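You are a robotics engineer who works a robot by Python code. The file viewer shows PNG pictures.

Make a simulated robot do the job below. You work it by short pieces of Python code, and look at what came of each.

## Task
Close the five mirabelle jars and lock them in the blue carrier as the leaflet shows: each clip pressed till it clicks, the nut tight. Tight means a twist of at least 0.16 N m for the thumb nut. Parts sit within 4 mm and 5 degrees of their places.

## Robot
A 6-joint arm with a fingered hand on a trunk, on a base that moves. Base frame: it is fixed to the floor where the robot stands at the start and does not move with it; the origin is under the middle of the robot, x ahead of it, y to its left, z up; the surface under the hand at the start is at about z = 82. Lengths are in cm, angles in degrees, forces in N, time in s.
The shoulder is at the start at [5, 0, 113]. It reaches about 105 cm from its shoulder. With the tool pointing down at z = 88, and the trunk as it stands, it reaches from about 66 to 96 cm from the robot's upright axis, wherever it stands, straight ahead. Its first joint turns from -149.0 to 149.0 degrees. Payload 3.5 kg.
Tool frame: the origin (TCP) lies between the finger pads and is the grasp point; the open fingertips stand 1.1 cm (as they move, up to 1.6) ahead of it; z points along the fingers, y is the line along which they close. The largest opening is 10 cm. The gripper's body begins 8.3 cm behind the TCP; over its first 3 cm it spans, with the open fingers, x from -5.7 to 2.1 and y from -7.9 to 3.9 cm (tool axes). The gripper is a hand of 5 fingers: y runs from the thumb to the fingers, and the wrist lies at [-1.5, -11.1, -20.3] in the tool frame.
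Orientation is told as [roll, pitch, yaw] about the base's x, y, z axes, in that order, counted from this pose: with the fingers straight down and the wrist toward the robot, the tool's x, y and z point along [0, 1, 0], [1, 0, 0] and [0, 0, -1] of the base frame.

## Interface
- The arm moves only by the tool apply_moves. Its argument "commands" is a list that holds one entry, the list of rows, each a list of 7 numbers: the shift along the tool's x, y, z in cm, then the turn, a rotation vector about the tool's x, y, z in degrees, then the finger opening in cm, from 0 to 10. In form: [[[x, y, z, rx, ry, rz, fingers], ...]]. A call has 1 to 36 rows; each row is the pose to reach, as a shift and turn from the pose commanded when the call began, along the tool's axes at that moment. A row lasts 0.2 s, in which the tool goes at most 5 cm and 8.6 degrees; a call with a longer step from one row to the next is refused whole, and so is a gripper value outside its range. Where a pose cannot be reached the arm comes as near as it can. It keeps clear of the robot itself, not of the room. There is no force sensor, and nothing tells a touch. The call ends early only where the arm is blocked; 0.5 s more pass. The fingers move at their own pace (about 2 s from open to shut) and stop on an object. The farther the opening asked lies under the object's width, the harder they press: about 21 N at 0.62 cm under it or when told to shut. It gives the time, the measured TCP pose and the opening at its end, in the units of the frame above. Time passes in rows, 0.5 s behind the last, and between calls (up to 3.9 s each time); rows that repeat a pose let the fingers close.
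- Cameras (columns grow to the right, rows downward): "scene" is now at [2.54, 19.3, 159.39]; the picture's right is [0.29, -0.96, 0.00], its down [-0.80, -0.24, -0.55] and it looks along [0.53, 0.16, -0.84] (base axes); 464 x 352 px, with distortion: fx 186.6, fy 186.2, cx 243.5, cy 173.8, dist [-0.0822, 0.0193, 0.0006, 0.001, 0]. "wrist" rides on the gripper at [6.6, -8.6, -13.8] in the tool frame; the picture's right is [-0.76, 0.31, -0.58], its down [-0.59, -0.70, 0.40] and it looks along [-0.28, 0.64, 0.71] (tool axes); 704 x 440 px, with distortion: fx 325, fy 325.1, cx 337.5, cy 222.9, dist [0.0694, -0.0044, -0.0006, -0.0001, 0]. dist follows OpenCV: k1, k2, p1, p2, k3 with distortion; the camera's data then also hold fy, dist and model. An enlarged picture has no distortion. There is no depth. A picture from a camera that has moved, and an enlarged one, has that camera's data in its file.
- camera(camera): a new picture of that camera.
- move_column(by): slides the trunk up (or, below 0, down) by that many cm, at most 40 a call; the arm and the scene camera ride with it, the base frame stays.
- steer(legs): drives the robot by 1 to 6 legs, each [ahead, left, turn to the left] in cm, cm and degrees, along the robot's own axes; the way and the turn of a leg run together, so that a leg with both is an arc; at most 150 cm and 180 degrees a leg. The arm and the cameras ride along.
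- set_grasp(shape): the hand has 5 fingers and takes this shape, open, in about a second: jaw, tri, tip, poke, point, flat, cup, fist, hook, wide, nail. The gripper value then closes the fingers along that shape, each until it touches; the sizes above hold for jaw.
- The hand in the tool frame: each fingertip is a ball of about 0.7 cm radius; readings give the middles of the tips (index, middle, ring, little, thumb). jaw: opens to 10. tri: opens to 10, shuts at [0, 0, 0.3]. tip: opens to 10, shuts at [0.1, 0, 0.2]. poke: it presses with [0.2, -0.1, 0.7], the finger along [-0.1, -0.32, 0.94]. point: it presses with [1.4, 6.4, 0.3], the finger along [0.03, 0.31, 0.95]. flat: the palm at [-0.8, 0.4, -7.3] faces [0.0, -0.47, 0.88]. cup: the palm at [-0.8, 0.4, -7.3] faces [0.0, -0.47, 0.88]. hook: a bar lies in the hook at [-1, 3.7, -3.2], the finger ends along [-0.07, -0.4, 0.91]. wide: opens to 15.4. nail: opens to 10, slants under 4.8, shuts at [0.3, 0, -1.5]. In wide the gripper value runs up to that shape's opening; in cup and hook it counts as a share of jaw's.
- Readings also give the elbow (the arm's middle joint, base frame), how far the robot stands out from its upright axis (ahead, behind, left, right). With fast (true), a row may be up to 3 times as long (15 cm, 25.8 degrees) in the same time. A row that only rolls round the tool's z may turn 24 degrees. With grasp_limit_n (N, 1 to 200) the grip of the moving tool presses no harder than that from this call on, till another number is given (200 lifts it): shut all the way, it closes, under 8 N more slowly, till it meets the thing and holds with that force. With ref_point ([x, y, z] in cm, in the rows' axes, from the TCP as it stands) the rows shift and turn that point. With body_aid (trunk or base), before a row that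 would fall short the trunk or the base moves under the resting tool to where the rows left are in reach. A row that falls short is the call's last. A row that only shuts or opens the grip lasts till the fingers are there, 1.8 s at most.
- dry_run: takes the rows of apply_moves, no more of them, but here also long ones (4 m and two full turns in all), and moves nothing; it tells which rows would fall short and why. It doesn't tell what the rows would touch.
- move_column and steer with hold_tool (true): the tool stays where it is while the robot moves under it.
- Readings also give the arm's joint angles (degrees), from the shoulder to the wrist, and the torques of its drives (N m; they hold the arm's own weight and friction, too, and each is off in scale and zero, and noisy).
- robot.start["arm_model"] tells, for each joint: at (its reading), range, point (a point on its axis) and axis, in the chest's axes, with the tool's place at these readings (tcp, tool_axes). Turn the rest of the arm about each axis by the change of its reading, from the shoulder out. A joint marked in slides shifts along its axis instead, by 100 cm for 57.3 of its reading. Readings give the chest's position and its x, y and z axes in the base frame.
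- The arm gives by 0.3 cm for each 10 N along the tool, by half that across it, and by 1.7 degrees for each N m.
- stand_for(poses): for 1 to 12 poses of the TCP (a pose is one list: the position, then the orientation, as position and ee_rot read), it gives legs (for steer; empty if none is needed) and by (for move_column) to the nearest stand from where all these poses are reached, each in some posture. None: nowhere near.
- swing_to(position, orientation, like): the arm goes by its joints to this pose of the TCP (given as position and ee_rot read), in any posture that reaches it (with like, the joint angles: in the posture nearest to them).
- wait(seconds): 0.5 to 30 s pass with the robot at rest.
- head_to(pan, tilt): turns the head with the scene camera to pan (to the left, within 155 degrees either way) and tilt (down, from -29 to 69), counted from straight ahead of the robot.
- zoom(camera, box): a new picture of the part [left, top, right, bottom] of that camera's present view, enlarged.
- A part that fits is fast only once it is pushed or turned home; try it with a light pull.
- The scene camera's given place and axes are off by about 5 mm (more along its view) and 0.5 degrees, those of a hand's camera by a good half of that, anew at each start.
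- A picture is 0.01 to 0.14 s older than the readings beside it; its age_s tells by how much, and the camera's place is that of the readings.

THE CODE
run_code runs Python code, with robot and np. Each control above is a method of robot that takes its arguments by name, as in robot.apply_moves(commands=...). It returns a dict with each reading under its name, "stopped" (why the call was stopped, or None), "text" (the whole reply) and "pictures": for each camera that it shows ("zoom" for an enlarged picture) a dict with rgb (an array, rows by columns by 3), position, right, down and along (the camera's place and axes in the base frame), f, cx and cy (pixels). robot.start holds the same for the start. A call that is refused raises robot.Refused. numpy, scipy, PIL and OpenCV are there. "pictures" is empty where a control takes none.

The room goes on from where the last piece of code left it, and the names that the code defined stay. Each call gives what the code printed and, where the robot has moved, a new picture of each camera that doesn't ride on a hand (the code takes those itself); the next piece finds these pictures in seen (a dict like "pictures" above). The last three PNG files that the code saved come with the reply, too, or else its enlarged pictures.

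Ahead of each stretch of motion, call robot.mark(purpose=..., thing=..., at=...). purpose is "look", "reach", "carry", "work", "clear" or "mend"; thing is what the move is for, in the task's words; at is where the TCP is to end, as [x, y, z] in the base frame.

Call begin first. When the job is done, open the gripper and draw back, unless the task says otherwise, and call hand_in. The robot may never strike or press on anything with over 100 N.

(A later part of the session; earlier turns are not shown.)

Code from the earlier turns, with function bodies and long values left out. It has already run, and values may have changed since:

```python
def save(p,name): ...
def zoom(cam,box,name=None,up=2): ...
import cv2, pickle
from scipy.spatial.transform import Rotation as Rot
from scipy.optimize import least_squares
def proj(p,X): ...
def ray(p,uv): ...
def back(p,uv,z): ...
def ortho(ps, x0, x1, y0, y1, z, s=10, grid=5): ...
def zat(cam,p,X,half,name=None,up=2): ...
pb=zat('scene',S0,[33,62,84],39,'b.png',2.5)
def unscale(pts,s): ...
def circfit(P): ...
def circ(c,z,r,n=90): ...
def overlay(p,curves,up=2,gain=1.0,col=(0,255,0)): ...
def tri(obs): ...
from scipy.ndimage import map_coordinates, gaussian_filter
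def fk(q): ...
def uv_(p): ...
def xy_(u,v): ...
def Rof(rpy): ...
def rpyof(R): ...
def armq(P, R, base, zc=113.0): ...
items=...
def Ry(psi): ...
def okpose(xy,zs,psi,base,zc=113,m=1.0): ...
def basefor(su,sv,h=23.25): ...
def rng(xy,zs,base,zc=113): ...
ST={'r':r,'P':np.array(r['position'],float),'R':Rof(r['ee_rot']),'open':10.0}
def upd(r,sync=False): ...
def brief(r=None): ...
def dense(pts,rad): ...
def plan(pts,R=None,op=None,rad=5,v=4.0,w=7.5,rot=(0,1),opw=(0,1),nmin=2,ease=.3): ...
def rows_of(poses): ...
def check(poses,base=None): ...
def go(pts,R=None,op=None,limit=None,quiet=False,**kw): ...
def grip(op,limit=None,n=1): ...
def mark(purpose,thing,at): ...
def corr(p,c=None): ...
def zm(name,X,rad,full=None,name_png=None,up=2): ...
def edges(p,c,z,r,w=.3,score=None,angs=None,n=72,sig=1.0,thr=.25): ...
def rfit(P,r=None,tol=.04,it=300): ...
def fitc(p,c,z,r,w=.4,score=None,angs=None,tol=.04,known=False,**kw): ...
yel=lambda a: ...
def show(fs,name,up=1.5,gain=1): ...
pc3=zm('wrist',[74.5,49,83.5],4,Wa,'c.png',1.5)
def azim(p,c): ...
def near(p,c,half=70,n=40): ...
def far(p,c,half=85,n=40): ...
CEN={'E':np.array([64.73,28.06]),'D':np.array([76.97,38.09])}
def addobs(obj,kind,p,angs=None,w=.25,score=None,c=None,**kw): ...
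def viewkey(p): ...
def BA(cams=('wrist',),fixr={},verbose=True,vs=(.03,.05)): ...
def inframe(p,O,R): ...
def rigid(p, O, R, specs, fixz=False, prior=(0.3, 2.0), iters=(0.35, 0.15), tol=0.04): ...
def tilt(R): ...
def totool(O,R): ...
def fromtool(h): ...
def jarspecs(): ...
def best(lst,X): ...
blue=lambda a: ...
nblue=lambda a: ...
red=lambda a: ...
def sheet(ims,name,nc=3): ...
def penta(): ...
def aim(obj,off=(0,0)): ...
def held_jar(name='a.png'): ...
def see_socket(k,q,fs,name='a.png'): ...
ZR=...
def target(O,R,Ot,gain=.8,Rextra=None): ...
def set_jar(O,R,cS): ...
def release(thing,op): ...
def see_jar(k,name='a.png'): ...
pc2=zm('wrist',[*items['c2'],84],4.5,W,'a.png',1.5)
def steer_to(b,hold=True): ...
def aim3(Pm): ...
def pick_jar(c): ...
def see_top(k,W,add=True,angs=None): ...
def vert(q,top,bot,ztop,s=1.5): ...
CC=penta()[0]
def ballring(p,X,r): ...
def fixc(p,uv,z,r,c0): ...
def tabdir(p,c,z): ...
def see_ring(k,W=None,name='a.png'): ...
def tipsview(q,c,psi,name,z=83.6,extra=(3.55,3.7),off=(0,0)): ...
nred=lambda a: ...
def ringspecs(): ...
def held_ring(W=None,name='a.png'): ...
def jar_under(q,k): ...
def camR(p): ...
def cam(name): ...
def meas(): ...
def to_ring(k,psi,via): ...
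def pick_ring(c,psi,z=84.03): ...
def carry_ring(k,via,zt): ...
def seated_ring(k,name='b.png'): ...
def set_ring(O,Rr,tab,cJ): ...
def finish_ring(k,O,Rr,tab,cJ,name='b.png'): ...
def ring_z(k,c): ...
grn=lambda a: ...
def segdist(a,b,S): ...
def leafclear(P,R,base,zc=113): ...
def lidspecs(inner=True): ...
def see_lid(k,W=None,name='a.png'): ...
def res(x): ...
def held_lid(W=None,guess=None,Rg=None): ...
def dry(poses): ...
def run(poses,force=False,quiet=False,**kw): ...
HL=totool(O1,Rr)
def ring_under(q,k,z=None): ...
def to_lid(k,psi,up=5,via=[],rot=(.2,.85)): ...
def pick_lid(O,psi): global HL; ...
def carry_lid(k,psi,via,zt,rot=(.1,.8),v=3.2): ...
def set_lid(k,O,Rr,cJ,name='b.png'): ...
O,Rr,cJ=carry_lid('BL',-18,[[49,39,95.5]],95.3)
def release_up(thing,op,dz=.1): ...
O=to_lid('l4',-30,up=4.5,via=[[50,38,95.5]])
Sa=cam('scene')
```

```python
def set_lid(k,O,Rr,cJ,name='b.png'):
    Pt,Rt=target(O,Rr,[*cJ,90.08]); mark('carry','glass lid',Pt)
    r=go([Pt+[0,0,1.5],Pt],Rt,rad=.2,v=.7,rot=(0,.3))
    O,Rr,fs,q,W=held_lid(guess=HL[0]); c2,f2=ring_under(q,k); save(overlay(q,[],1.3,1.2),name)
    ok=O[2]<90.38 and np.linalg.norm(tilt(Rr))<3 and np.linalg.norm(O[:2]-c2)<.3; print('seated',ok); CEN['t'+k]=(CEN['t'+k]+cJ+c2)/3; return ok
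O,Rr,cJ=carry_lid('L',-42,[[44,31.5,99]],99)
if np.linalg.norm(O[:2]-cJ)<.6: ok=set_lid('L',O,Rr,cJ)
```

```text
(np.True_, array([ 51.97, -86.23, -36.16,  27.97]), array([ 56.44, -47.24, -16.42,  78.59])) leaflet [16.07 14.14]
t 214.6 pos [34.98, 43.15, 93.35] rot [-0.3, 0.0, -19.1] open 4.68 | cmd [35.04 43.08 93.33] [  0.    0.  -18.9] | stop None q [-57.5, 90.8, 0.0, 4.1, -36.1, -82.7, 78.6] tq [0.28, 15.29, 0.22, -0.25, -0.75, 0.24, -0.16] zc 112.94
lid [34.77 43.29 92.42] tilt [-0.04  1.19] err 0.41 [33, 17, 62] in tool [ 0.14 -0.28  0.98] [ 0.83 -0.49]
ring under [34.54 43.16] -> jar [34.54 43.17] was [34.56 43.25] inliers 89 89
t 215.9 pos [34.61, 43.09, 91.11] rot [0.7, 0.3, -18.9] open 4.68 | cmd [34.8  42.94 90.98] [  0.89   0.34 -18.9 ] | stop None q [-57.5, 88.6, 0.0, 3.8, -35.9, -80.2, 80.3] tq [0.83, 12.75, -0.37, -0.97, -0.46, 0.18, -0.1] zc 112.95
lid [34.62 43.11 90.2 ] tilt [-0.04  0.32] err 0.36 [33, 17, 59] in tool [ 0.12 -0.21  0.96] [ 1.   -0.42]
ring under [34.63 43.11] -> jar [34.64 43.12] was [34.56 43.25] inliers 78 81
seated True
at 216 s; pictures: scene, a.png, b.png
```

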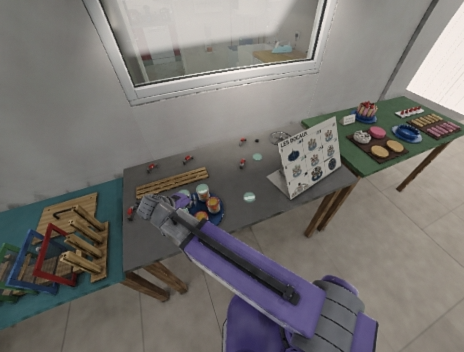

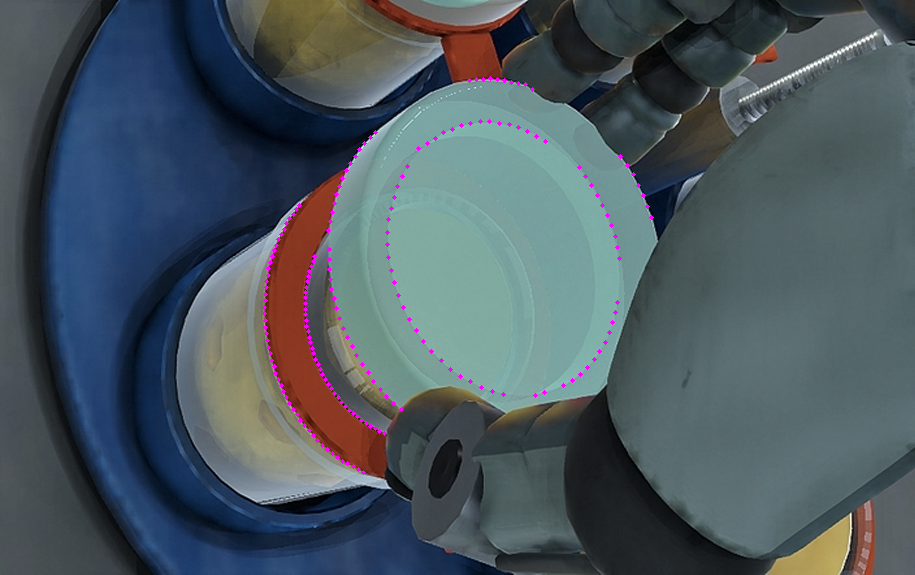

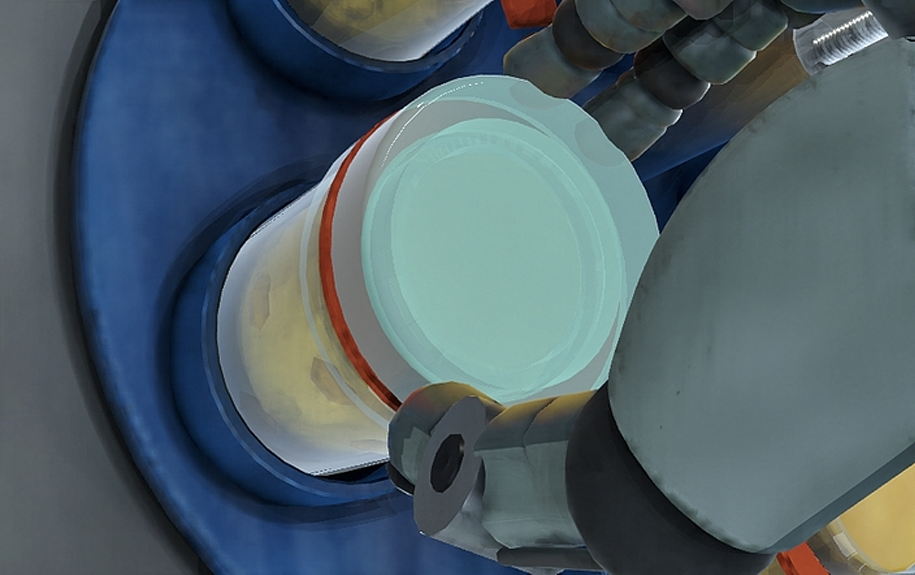

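```python
release_up('glass lid',6.4,.08)
O=to_lid('l5',-60,up=8,via=[[46,35,99.3]],rot=(.1,.6))
W=cam('wrist'); save(overlay(W,[],1.6,1.2),'b.png'); ZC={'c5':zm('wrist',[*items['c5'],84],4.5,W),'c4':zm('wrist',[*items['c4'],84],4.5,W),'nut':zm('wrist',[*items['nut'],83],2.5,W),'wheel':zm('wrist',[95,-9,83],9,W)}
Sa=cam('scene'); ZS3=zm('scene',[*CC,89],12,Sa)
pick_lid(O,-60)
```

```text
t 217.6 pos [34.84, 42.97, 90.99] rot [0.7, 0.3, -18.9] open 6.47 | cmd [34.8  42.94 91.06] [  0.89   0.34 -18.9 ] | stop None q [-57.5, 88.5, 0.0, 3.8, -35.9, -80.1, 80.3] tq [-0.03, 15.61, -0.2, -1.02, -0.77, 0.21, -0.1] zc 112.94
(np.True_, array([ 54.64, -86.03, -35.83,  55.1 ]), array([ 74.94, -61.83, -29.58,  80.02])) leaflet [10.45 15.27]
t 223.2 pos [77.24, 7.52, 85.99] rot [0.0, 0.0, -36.8] open 7.08 | cmd [77.36  7.7  86.  ] [  0.    0.  -36.9] | stop None q [-11.1, 85.0, 0.0, 15.3, -30.4, -61.7, 57.0] tq [0.54, 20.95, 0.28, -2.7, -0.52, 0.46, -0.17] zc 112.95
lid [77.44  7.82 82.3 ] [0.01 0.03] 0.25 [40, 40, 67]
t 225.6 pos [77.56, 7.87, 83.27] rot [0.0, 0.0, -36.8] open 4.94 | cmd [77.66  7.79 83.26] [  0.    0.  -36.9] | stop None q [-11.3, 82.9, 0.0, 15.6, -31.0, -60.0, 58.3] tq [0.31, 20.52, 0.06, -3.95, -0.63, 0.38, -0.17] zc 112.95
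[[0.95, 3.06, 0.36], [-0.95, 3.11, 0.39], [-2.28, -1.81, -4.28], [-3.24, -1.54, -5.11], [0.05, -3.56, 0.26]]
lid [77.14  7.93 82.26] tilt [0.42 0.24] err 0.38 [33, 19, 63] in tool [-0.06 -0.35  1.  ] [0.48 0.16]
at 226 s; pictures: scene, a.png, b.png, c.png
```

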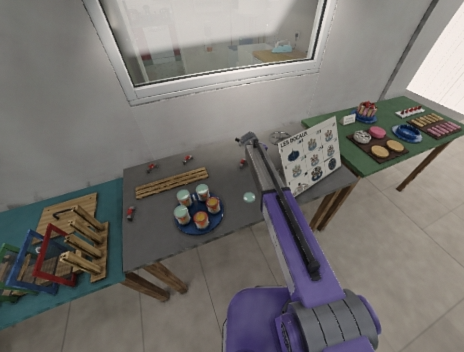

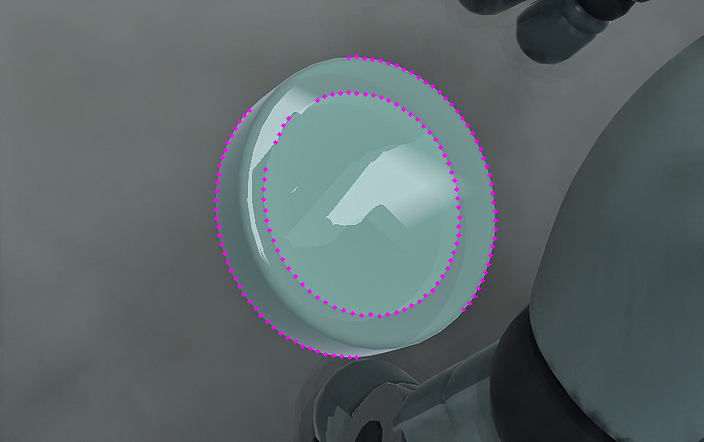

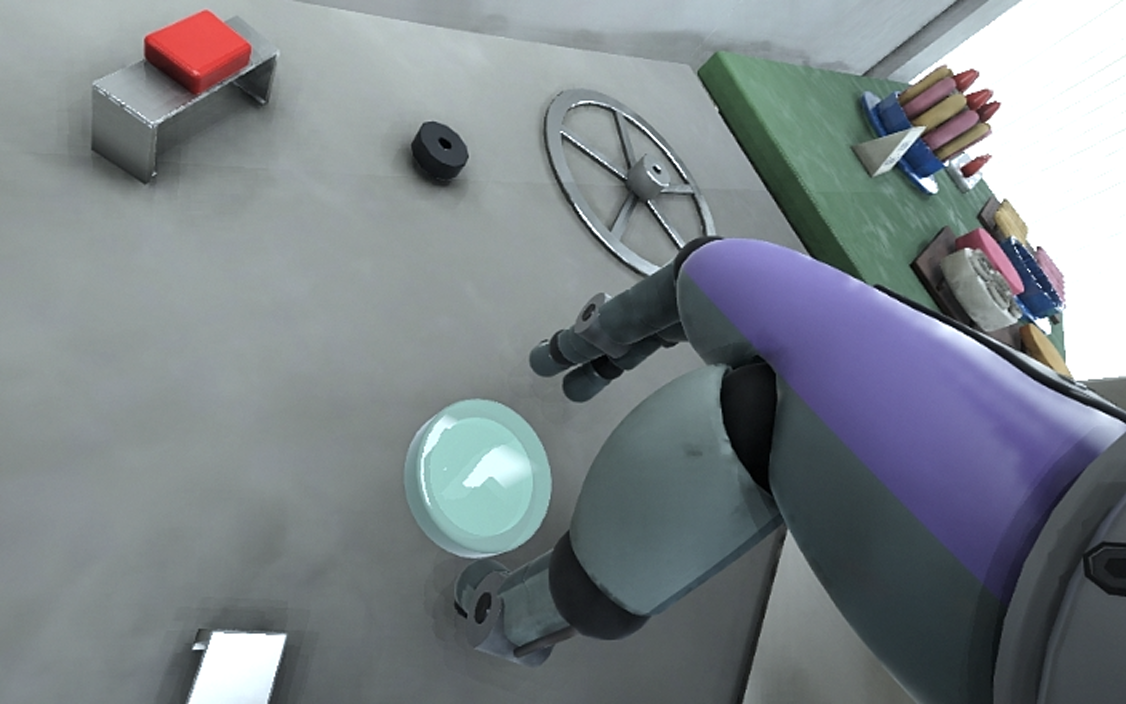

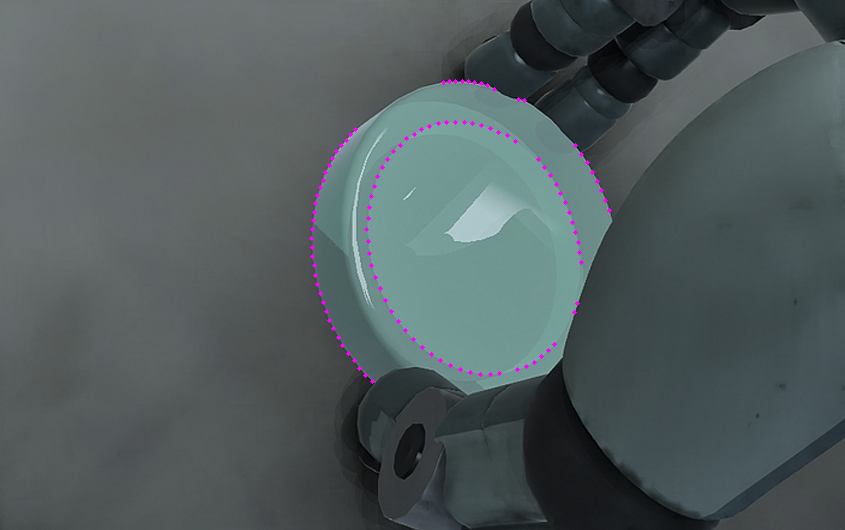

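```python
O,Rr,cJ=carry_lid('R',-64,[],95)
if np.linalg.norm(O[:2]-cJ)<.6: ok=set_lid('R',O,Rr,cJ)
if ok:
    release_up('glass lid',6.4,.08)
    O=to_lid('l3',-78,up=4,rot=(.1,.6))
    Sa=cam('scene'); zm('scene',[*CC,89],12,Sa,'c.png',2)
```

```text
(np.True_, array([ 52.32, -89.19, -36.92,  55.39]), array([ 75.49, -60.38, -29.69,  86.41])) leaflet [10.48 15.52]
t 231.2 pos [40.46, 29.81, 93.69] rot [-0.1, 0.2, -41.1] open 4.61 | cmd [40.53 29.79 93.5 ] [  0.    0.  -40.9] | stop None q [-45.3, 91.2, 0.0, 2.5, -36.7, -88.8, 86.4] tq [0.27, 14.28, -0.14, 0.2, -0.79, 0.11, -0.12] zc 113.09
lid [40.16 30.12 92.59] tilt [0.66 0.12] err 0.52 [29, 16, 54] in tool [-0.05 -0.38  0.99] [0.52 0.22]
ring under [40.01 30.22] -> jar [40.07 30.12] was [40.02 29.94] inliers 90 90
t 232.4 pos [40.36, 29.77, 91.22] rot [0.2, -0.2, -41.1] open 4.57 | cmd [40.44 29.78 90.99] [  0.42  -0.33 -40.9 ] | stop None q [-45.5, 88.4, 0.0, 2.4, -37.2, -86.5, 88.4] tq [0.93, 12.4, -0.41, -1.54, -0.48, 0.09, -0.11] zc 113.1
lid [40.04 29.96 90.24] tilt [0.16 0.03] err 0.48 [28, 17, 55] in tool [-0.08 -0.33  0.97] [0.39 0.32]
ring under [39.94 29.97] -> jar [39.99 29.87] was [40.02 29.94] inliers 74 76
seated True
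t 234.2 pos [40.33, 29.8, 91.19] rot [0.2, -0.2, -41.1] open 6.55 | cmd [40.44 29.78 91.07] [  0.42  -0.33 -40.9 ] | stop None q [-45.5, 88.3, 0.0, 2.4, -37.2, -86.4, 88.4] tq [0.19, 14.57, -0.17, -1.27, -0.75, 0.03, -0.13] zc 113.09
(np.True_, array([ 50.97, -89.25, -37.36,  84.72]), array([ 52.09, -78.69, -36.82,  87.89])) leaflet [27.75 18.22]
t 236.4 pos [47.29, 13.16, 86.23] rot [-0.1, 0.2, -54.8] open 6.87 | cmd [47.49 13.19 86.  ] [  0.    0.  -54.9] | stop None q [-26.6, 82.8, 0.0, 1.8, -37.1, -79.1, 87.4] tq [-0.51, 14.03, -0.54, -3.97, -0.76, 0.17, -0.05] zc 113.09
lid [47.6  13.33 82.21] [-0.03 -0.  ] 0.25 [40, 40, 68]
at 236 s; pictures: scene, b.png, a.png, c.png
```

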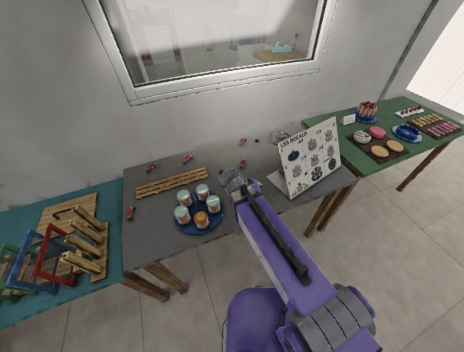

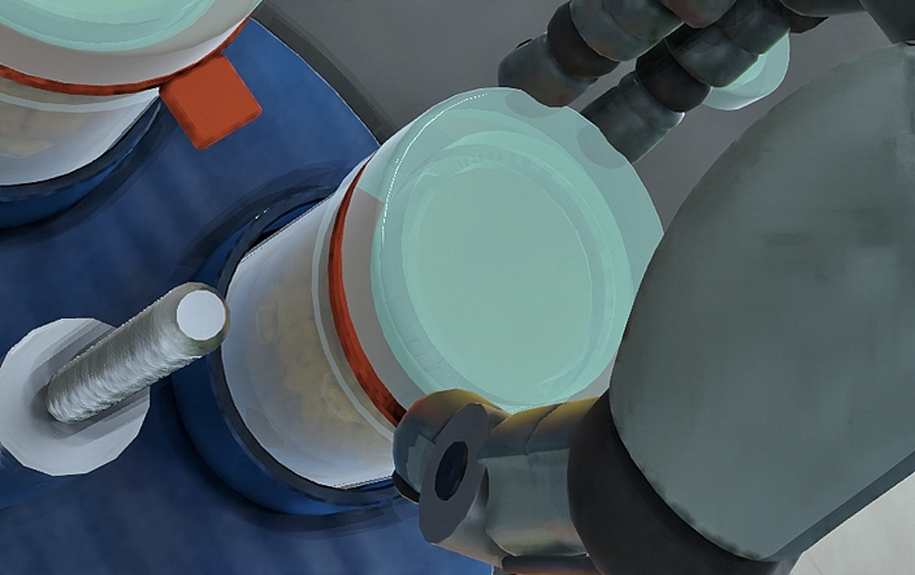

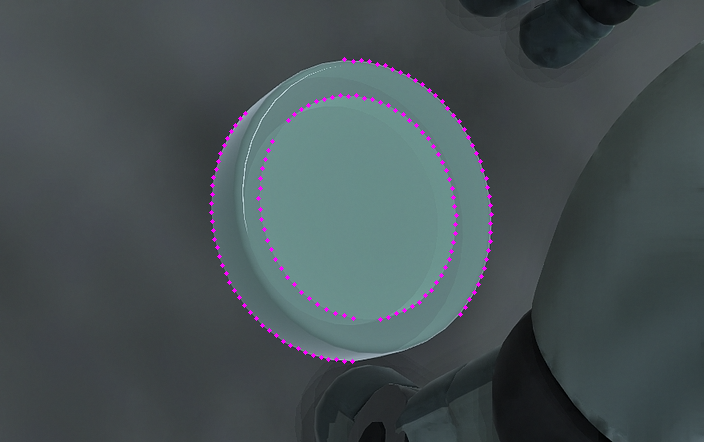

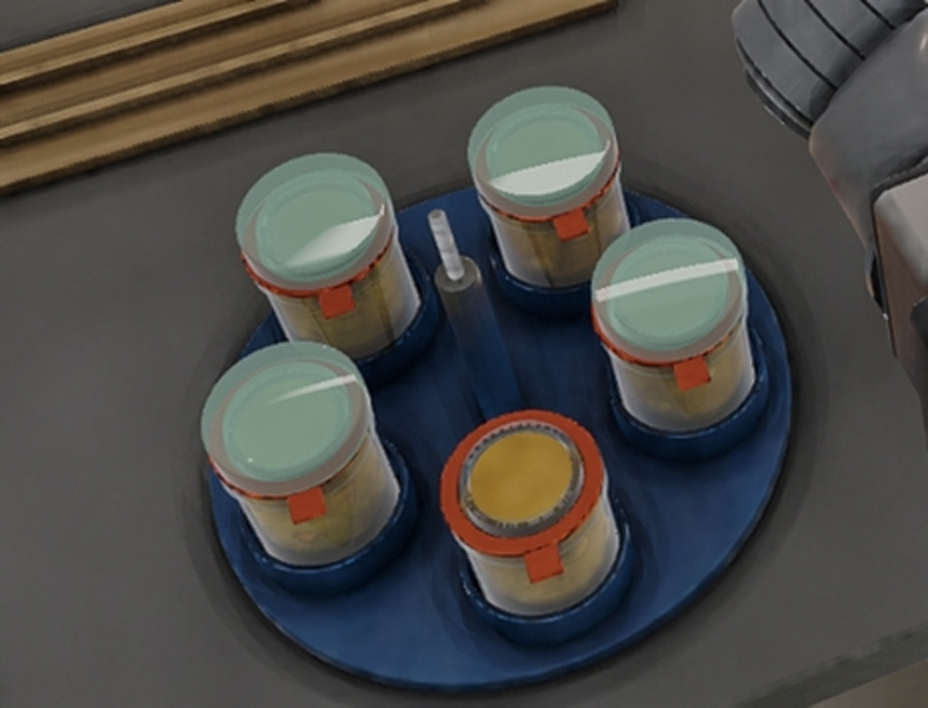

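```python
pick_lid(O,-78); assert HL[0][2]<1.13
O,Rr,cJ=carry_lid('F',-72,[],95)
if np.linalg.norm(O[:2]-cJ)<.6: ok=set_lid('F',O,Rr,cJ)
```

```text
t 238.5 pos [47.73, 13.2, 83.17] rot [-0.1, 0.2, -54.8] open 6.08 | cmd [47.84 13.15 83.05] [  0.    0.  -54.9] | stop None q [-26.3, 79.6, 0.0, 2.2, -37.5, -76.4, 89.1] tq [-0.45, 12.74, 0.18, -5.16, -0.59, -0.05, -0.14] zc 113.09
[[0.86, 4.04, 0.44], [-0.91, 3.28, 0.42], [-2.22, -1.59, -4.1], [-3.36, -1.63, -4.96], [0.01, -3.73, 0.3]]
Traceback (most recent call last):
  File "code85", line 2, in <module>
    pick_lid(O,-78); assert HL[0][2]<1.13
    ~~~~~~~~^^^^^^^
  File "code79", line 6, in pick_lid
    r=run(ps,grasp_limit_n=18); print(r['fingertips']); assert 4.4<r['opening']<5.8
                                                               ^^^^^^^^^^^^^^^^^^^^
AssertionError
at 238 s; pictures: scene
```

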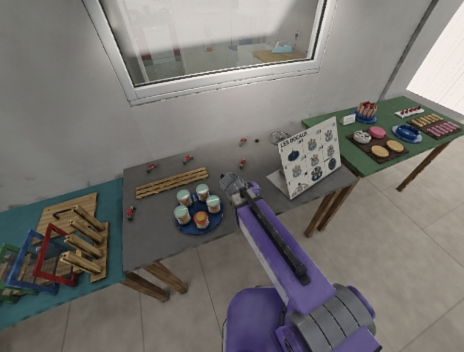

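```python
O1,Rr,fs,q,W=held_lid(); show(fs,'a.png',1.3)
mark('mend','glass lid',ST['P']+[0,0,.15])
Pm=np.r_[O1[:2]-(Ry(-78)@np.array([.05,-.2,0]))[:2],0]; Pt=aim3(Pm); Pt[2]=ST['P'][2]+.17
r=run([(ST['P']+[0,0,.08],ST['R'],6.8),(ST['P']+[0,0,.17],ST['R'],6.8),(ST['P']+[0,0,.17],ST['R'],6.8)]); print(r['fingertips'])
r=run([(Pt,ST['R'],6.8)]*2+[(Pt,ST['R'],0.0)],grasp_limit_n=18); print(r['fingertips'])
O1,Rr,fs,q,W=held_lid(); show(fs,'b.png',1.3); HL=totool(O1,Rr)
```

```text
lid [47.6  13.36 82.22] tilt [0.07 0.18] err 0.3 [36, 22, 64] in tool [ 0.07 -0.2   0.97] [ 0.06 -0.36]
t 239.4 pos [47.78, 13.21, 83.2] rot [-0.1, 0.2, -54.8] open 7.07 | cmd [47.84 13.15 83.22] [  0.    0.  -54.9] | stop None q [-26.3, 79.7, 0.0, 2.3, -37.5, -76.5, 89.1] tq [0.21, 14.0, 0.01, -5.06, -0.77, 0.07, -0.07] zc 113.09
[[0.98, 4.17, 0.45], [-0.92, 4.15, 0.42], [-2.22, -1.59, -4.1], [-3.36, -1.63, -4.96], [0.05, -4.17, 0.27]]
t 241.1 pos [47.64, 13.2, 83.24] rot [-0.1, 0.2, -54.8] open 5.12 | cmd [47.85 13.16 83.22] [  0.    0.  -54.9] | stop None q [-26.3, 79.7, 0.0, 2.2, -37.5, -76.5, 89.1] tq [-0.12, 13.89, 0.13, -5.36, -0.84, 0.11, -0.11] zc 113.09
[[0.93, 3.22, 0.36], [-0.89, 3.09, 0.22], [-2.23, -1.67, -4.3], [-3.3, -1.6, -5.14], [-0.05, -3.51, 0.29]]
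lid [47.69 13.51 82.24] tilt [0.1  0.09] err 0.38 [35, 22, 64] in tool [ 0.17 -0.29  1.03] [ 0.07 -0.2 ]
at 241 s; pictures: scene, a.png, b.png
```

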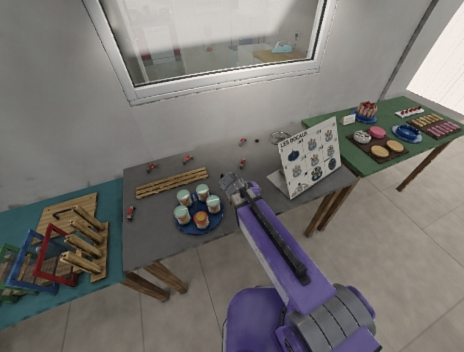

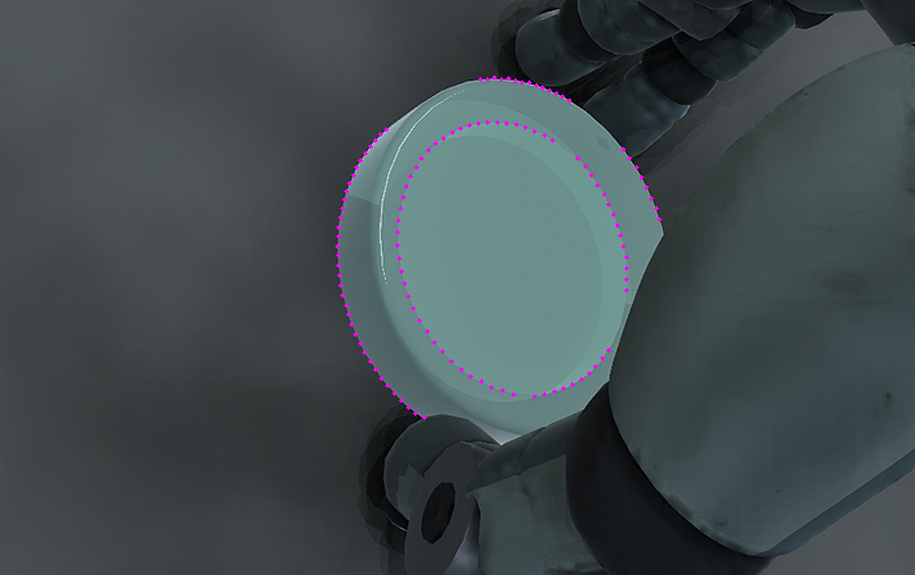

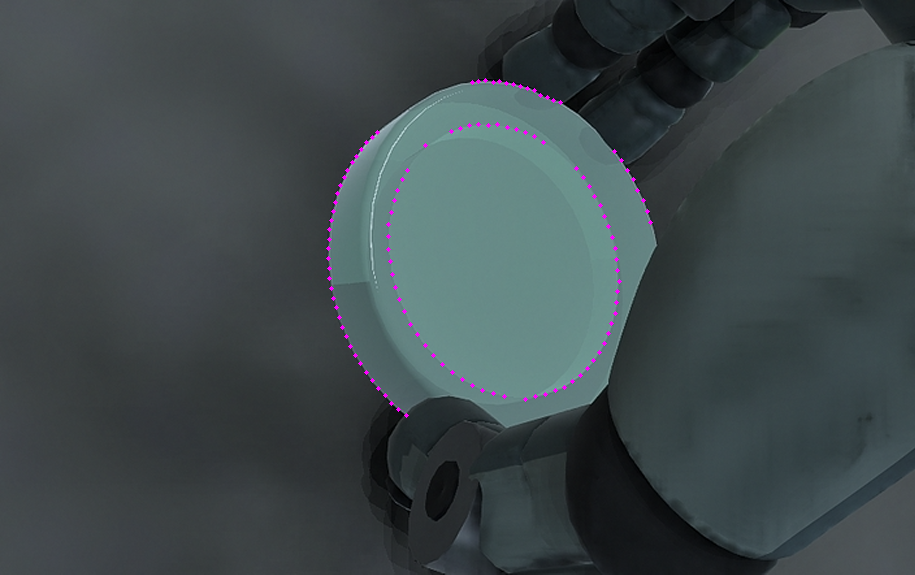

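```python
O,Rr,cJ=carry_lid('F',-72,[],95)
if np.linalg.norm(O[:2]-cJ)<.6: ok=set_lid('F',O,Rr,cJ)
```

```text
(np.True_, array([ 49.67, -99.6 , -37.66,  82.76]), array([ 51.96, -76.72, -36.24, 100.8 ])) leaflet [27.45 18.06]
t 244.7 pos [32.35, 34.07, 93.51] rot [-0.1, 0.2, -49.1] open 4.8 | cmd [32.51 33.94 93.49] [  0.    0.  -48.9] | stop None q [-55.1, 91.1, 0.0, 2.3, -36.0, -99.4, 100.8] tq [0.77, 14.03, -0.02, -0.31, -0.72, -0.06, -0.13] zc 113.09
lid [32.26 34.27 92.44] tilt [-0.45  0.26] err 0.37 [28, 15, 56] in tool [ 0.13 -0.23  1.08] [-0.25 -0.72]
ring under [32.24 34.36] -> jar [32.27 34.33] was [32.32 34.29] inliers 90 90
t 246.0 pos [32.5, 34.11, 91.36] rot [-0.1, 0.2, -49.1] open 4.72 | cmd [32.53 33.99 91.13] [ -0.13   0.39 -48.9 ] | stop None q [-55.1, 88.6, 0.0, 2.3, -35.8, -97.3, 102.2] tq [0.22, 12.89, 0.12, -0.77, -0.51, -0.1, -0.1] zc 113.1
lid [32.47 34.23 90.28] tilt [ 0.11 -0.02] err 0.47 [29, 17, 58] in tool [ 0.14 -0.2   1.09] [-0.02 -0.08]
ring under [32.4  34.18] -> jar [32.44 34.14] was [32.32 34.29] inliers 74 83
seated True
at 246 s; pictures: scene, a.png, b.png
```

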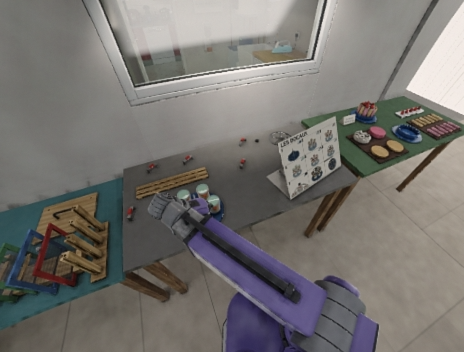

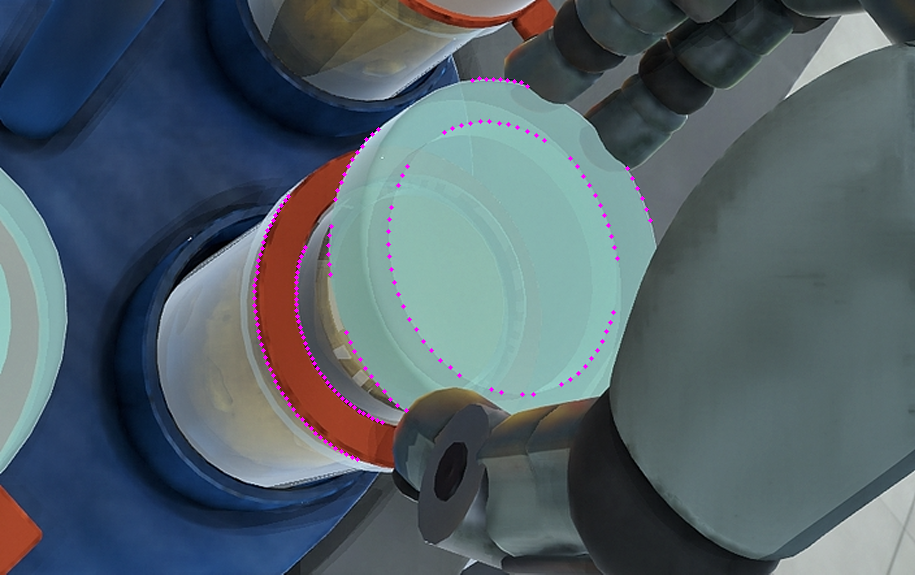

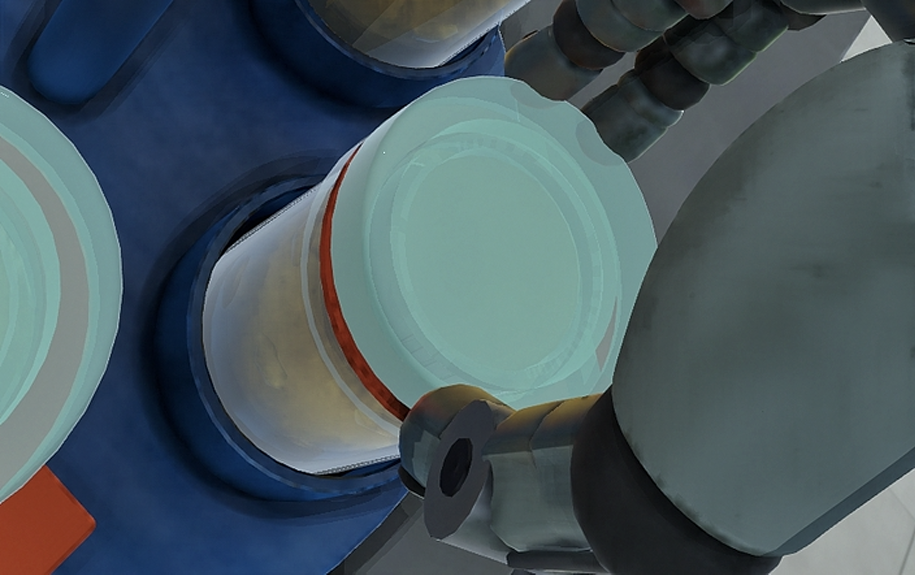

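```python
q3=corr(pc3); q2=corr(pc2); ZT=82.27
def clipP(pose,pt): 
    a=np.radians(pose[2]); return np.array([pose[0]+np.cos(a)*pt[0]-np.sin(a)*pt[1],pose[1]+np.sin(a)*pt[0]+np.cos(a)*pt[1],ZT+pt[2]])
# local x: along the bar toward the picture's right; local y: away from the camera
o3=[((-1,-1,1),(250,133)),((-1,1,1),(280,34)),((1,1,1),(851,316)),((1,-1,1),(841,415)),((-1,-1,0),(170,309)),((1,-1,0),(763,572))]
o2=[((-1,-1,1),(314,265)),((-1,1,1),(338,146)),((1,1,1),(872,211)),((1,-1,1),(869,311)),((-1,-1,0),(296,337)),((1,-1,0),(828,373))]
def res(x):
    out=[]
    for q_,ob,pose in ((q3,o3,x[3:6]),(q2,o2,x[6:9])):
        for s_,uv in ob: out+=list(proj(q_,clipP(pose,np.array(s_)*x[:3]))-unscale(uv,1.5))
    return out
s=least_squares(res,[3.3,.8,2.6,74.5,49,-36,67,69,-43]); print(s.x,np.abs(s.fun).max()); CG=s.x[:3]; CP={'c3':s.x[3:6],'c2':s.x[6:9]}
def onplane(q_,pose,uv,ly):
    a=np.radians(pose[2]); ex=np.array([np.cos(a),np.sin(a),0]); ey=np.array([-np.sin(a),np.cos(a),0]); o=np.array([pose[0],pose[1],ZT]); d=ray(q_,unscale(uv,1.5))[0]
    t=(ly-(q_['position']-o)@ey)/(d@ey); X=q_['position']+t*d-o; return np.array([X@ex,X[2]])
for nm,uv in (('hook tip low',(220,321)),('hook tip top',(223,310)),('leg inner foot',(189,317)),('leg inner top',(262,155)),('bar under',(540,292)),('knob front top L',(462,152)),('knob front top R',(720,270)),('knob front bottom',(440,205)),('hook R',(729,551)),('hook R top',(731,541))): print(nm,onplane(q3,CP['c3'],uv,-CG[1]))
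save(overlay(ZC['c5'],[],1.5,1.2),'a.png'); save(overlay(ZC['nut'],[],1.5,1.6),'b.png'); save(overlay(ZC['wheel'],[],2,1.2),'c.png')
```

```text
[  3.17   0.79   2.59  74.28  49.39 -37.95  67.71  69.25 -40.52] 8.004417074878077
hook tip low [-2.81  0.11]
hook tip top [-2.82  0.27]
leg inner foot [-3.1  -0.02]
leg inner top [-2.97  2.41]
bar under [-0.14  2.35]
knob front top L [-1.33  3.56]
knob front top R [1.33 3.67]
knob front bottom [-1.32  2.82]
hook R [2.83 0.06]
hook R top [2.8  0.21]
at 246 s; pictures: a.png, b.png, c.png
```

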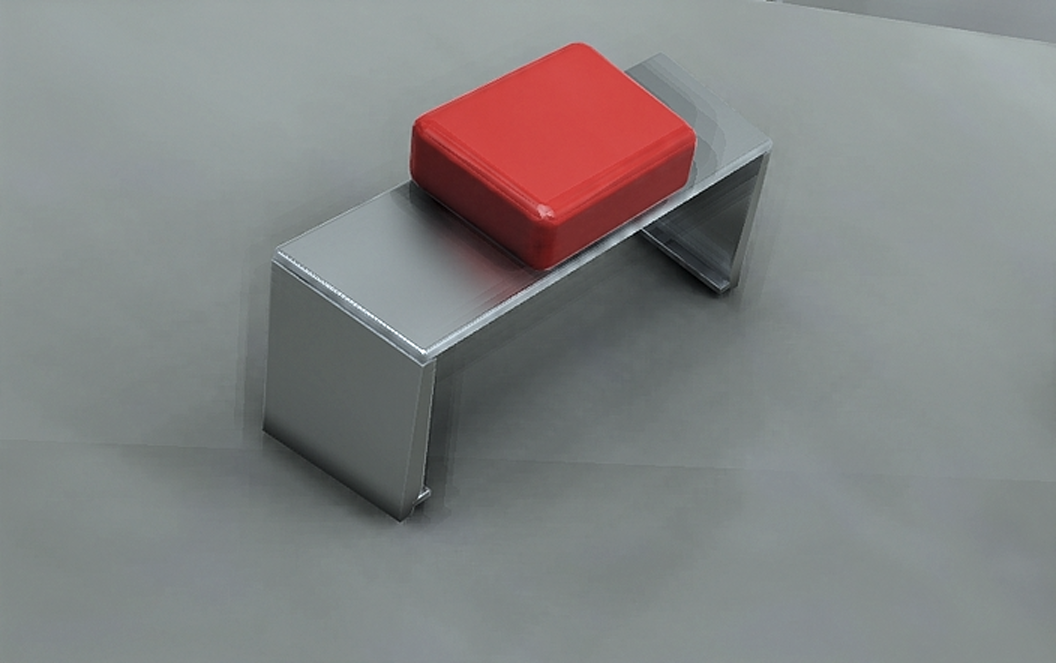

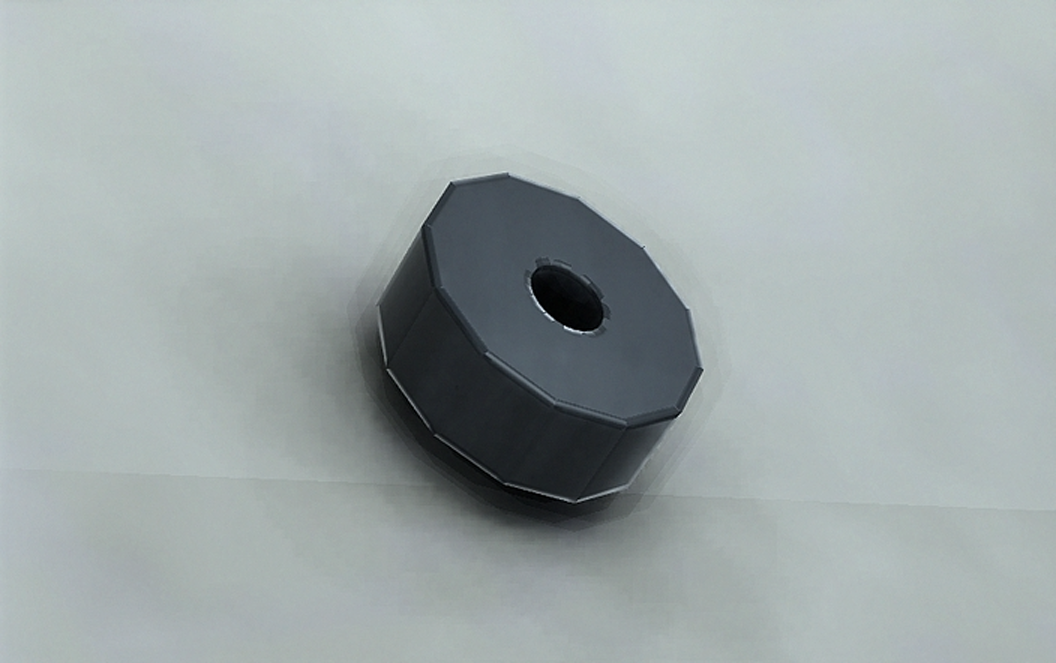

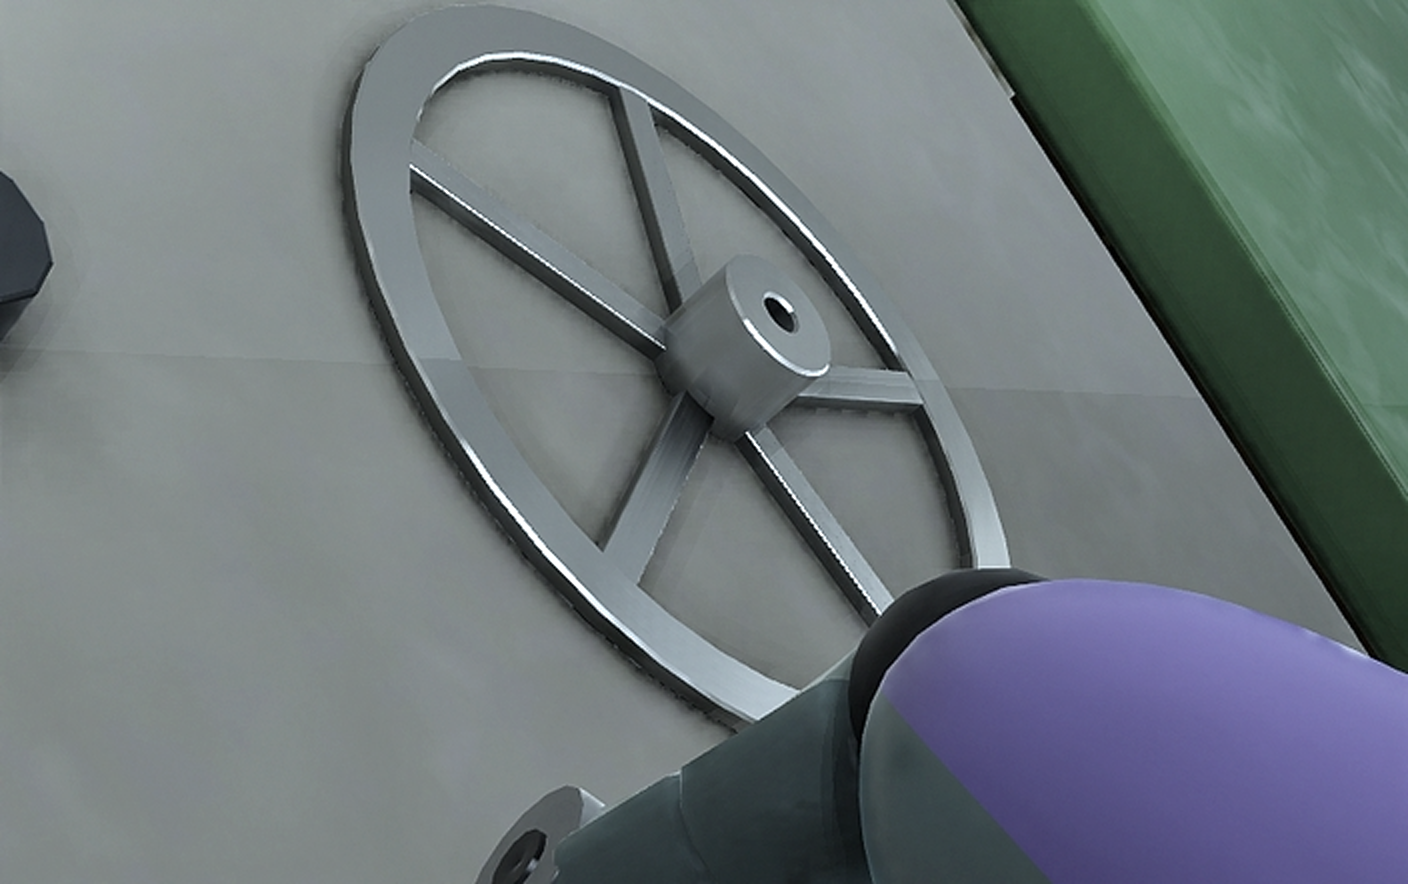

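```python
from scipy.spatial import ConvexHull
CM=dict(a=3.15,b=.8,h=2.58,af=3.22,ka=1.35,kb=.8,k0=2.6,k1=3.6,rr=.13)
_d=np.random.RandomState(1).randn(600,3); _d/=np.linalg.norm(_d,axis=1,keepdims=True)
def clip_edges(q,M):
    # q: camera in the clip's frame. Returns model points, their tangents and kinds
    o=q['position']; P=[];T=[];K=[]
    def seg(p0,p1,n,k=0):
        p0,p1=np.array(p0,float),np.array(p1,float)
        for t in np.linspace(.12,.88,n): P.append(p0+(p1-p0)*t); T.append(p1-p0); K.append(k)
    a,b,h,af=M['a'],M['b'],M['h'],M['af']; sy=np.sign(o[1])
    for sx in (-1,1):
        face=o[0]*sx>a+.5
        seg([sx*1.9,-sy*b,h-.03],[sx*a,-sy*b,h-.03],5)                # far top edge
        seg([sx*1.6,sy*b,h-.25],[sx*2.9,sy*b,h-.25],4)                  # near lower edge of the bar
        if face:
            seg([sx*af,-b,0.02],[sx*af,b,0.02],7); seg([sx*a,-sy*b,h-.3],[sx*af,-sy*b,0],7)
        else:
            seg([sx*a,-b,h-.03],[sx*a,b,h-.03],6); seg([sx*a,sy*b,h-.3],[sx*af,sy*b,0],7)
    return np.array(P),np.array(T),np.array(K)
def knob_cloud(M):
    c=np.sign(_d)*np.array([M['ka']-M['rr'],M['kb']-M['rr'],(M['k1']-M['k0'])/2-M['rr']]); return c+_d*M['rr']+[0,0,(M['k1']+M['k0'])/2]
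redn=lambda a:(a[...,0]-a[...,1])/(a[...,0]+a[...,1]+30)*255
def clip_obs(p,O,R,M,wcm,mask=None):
    q=inframe(p,O,R); img=gaussian_filter(p['rgb'].astype(float),(1,1,0)); sc=p['f']/(-q['position']@q['along']); w=max(wcm*sc,2.5)
    P,T,K=clip_edges(q,M); uv=proj(q,P); t=proj(q,P+T*.01)-uv; t/=np.linalg.norm(t,axis=1,keepdims=True); N=np.c_[-t[:,1],t[:,0]]
    C=knob_cloud(M); cu=proj(q,C); hv=ConvexHull(cu).vertices; KP=[];KN=[]
    for i,j in zip(hv,np.roll(hv,-1)):
        d=cu[j]-cu[i]; L=np.linalg.norm(d)
        if L>.35*sc:
            for s_ in np.linspace(.12,.88,max(3,int(L/sc*5))): KP.append(C[i]+(C[j]-C[i])*s_); KN.append([d[1]/L,-d[0]/L])
    P=np.r_[P,KP]; N=np.r_[N,KN]; K=np.r_[K,np.ones(len(KP))]; uv=proj(q,P)
    ss=np.linspace(-w,w,41); U=uv[:,None]+N[:,None]*ss[None,:,None]
    pr=np.stack([map_coordinates(img[...,k],[U[...,1],U[...,0]],order=1,mode='nearest') for k in range(3)],-1)
    g=np.where(K[:,None]==1,-np.gradient(redn(pr),axis=1),np.linalg.norm(np.gradient(pr,axis=1),axis=2))/(ss[1]-ss[0])
    i=(g*np.exp(-.5*(ss/w)**2)).argmax(1); gm=g[np.arange(len(i)),i]; h_,w_=img.shape[:2]
    good=(i>0)&(i<40)&(gm>np.where(K==1,6,1.5))&(uv[:,0]>3)&(uv[:,0]<w_-4)&(uv[:,1]>3)&(uv[:,1]<h_-4)
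    if mask is not None: good&=mask(P,K)
    return dict(p=p,P=P[good],N=N[good],K=K[good],uv=U[np.arange(len(i)),i][good],sc=sc)
def fit_clip(ps,O,R,M=None,prior=(.3,.05,.2),iters=(.4,.25,.12,.07),mask=None):
    M=M or CM; ps=ps if isinstance(ps,list) else [ps]; O=np.array(O,float); O0=O.copy(); R00=R.copy()
    for w in iters:
        ob=[clip_obs(p,O,R,M,w,mask) for p in ps]
        def res(x):
            Rn=R@Rot.from_rotvec(np.radians(x[3:])).as_matrix(); On=O+x[:3]
            out=[((proj(o['p'],o['P']@Rn.T+On)-o['uv'])*o['N']).sum(1)/max(o['sc']*max(.02,w/8),.5) for o in ob]
            return np.concatenate(out+[(On-O0)/np.array([prior[0],prior[0],prior[1]]),(R00.T@Rn[:,2])[:2]/np.radians(prior[2])])
        s=least_squares(res,np.zeros(6),loss='cauchy'); O=O+s.x[:3]; R=R@Rot.from_rotvec(np.radians(s.x[3:])).as_matrix()
    return O,R,ob,(abs(s.fun)<2).mean()
def clip_draw(p,O,R,ob=None,up=1.5,gain=1.3,M=None):
    M=M or CM; im=overlay(p,[],up,gain); a,b,h,af=M['a'],M['b'],M['h'],M['af']
    L=[[(-a,-b,h),(a,-b,h),(a,b,h),(-a,b,h),(-a,-b,h)]]+[[(s*a,-b,h),(s*af,-b,0),(s*af,b,0),(s*a,b,h)] for s in (-1,1)]
    L+=[[(-M['ka'],-b,M['k1']),(M['ka'],-b,M['k1']),(M['ka'],b,M['k1']),(-M['ka'],b,M['k1']),(-M['ka'],-b,M['k1'])]]
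    for l in L: cv2.polylines(im,[np.int32(((proj(p,np.array(l)@R.T+O)+.5)*up-.5)*16)],False,(0,255,0),1,cv2.LINE_AA,4)
    if ob:
        for u in (ob['uv']+.5)*up-.5: cv2.circle(im,(int(round(u[0])),int(round(u[1]))),2,(255,0,255),-1)
    return im
Rz=lambda a:Rot.from_euler('z',a,degrees=True).as_matrix()
def yawof(R): return float(np.degrees(np.arctan2(R[1,0],R[0,0])))
ims=[]
for k,p_,pose in (('c3',q3,CP['c3']),('c2',q2,CP['c2']),('c5',corr(ZC['c5']),(91.7,16.7,-27))):
    O,R,ob,e=fit_clip(p_,[pose[0],pose[1],ZT],Rz(pose[2]),prior=(.5,.1,.2),iters=(.5,.4,.25,.12,.07)); CP[k]=np.array([O[0],O[1],yawof(R)]); print(k,O,yawof(R),e); ims.append(clip_draw(p_,O,R,ob[0],1.0))
sheet(ims,'a.png',2)
ims=[]
for k,p_,pose in (('c1',corr(pb),(37.3,70,14)),('c4',corr(ZR['c4']),(71.2,16.5,-15)),('c5',corr(ZR['c5']),CP['c5'])):
    O,R,ob,e=fit_clip(p_,[pose[0],pose[1],ZT],Rz(pose[2]),prior=(1,.02,.1),iters=(.8,.6,.4,.25,.2)); print(k,O,yawof(R),e); CP.setdefault(k,np.array([O[0],O[1],yawof(R)])); ims.append(clip_draw(p_,O,R,ob[0],1.5))
sheet(ims,'b.png',2)
for k,v in CP.items(): print(k,uv_(v),'psi',round(v[2]+90-23.1,1))
```

```text
c3 [74.16 49.32 82.43] -37.392846820456796 0.8352941176470589
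c2 [67.68 69.29 82.35] -40.85780252871176 0.7252747252747253
c5 [91.64 16.79 81.94] -34.70797506141378 0.7804878048780488
Traceback (most recent call last):
  File "code89", line 65, in <module>
    for k,p_,pose in (('c1',corr(pb),(37.3,70,14)),('c4',corr(ZR['c4']),(71.2,16.5,-15)),('c5',corr(ZR['c5']),CP['c5'])):
                            ~~~~^^^^
  File "code16", line 58, in corr
    c=CAL[p['cam']] if c is None else c
          ~^^^^^^^
KeyError: 'cam'
at 246 s; pictures: a.png
```

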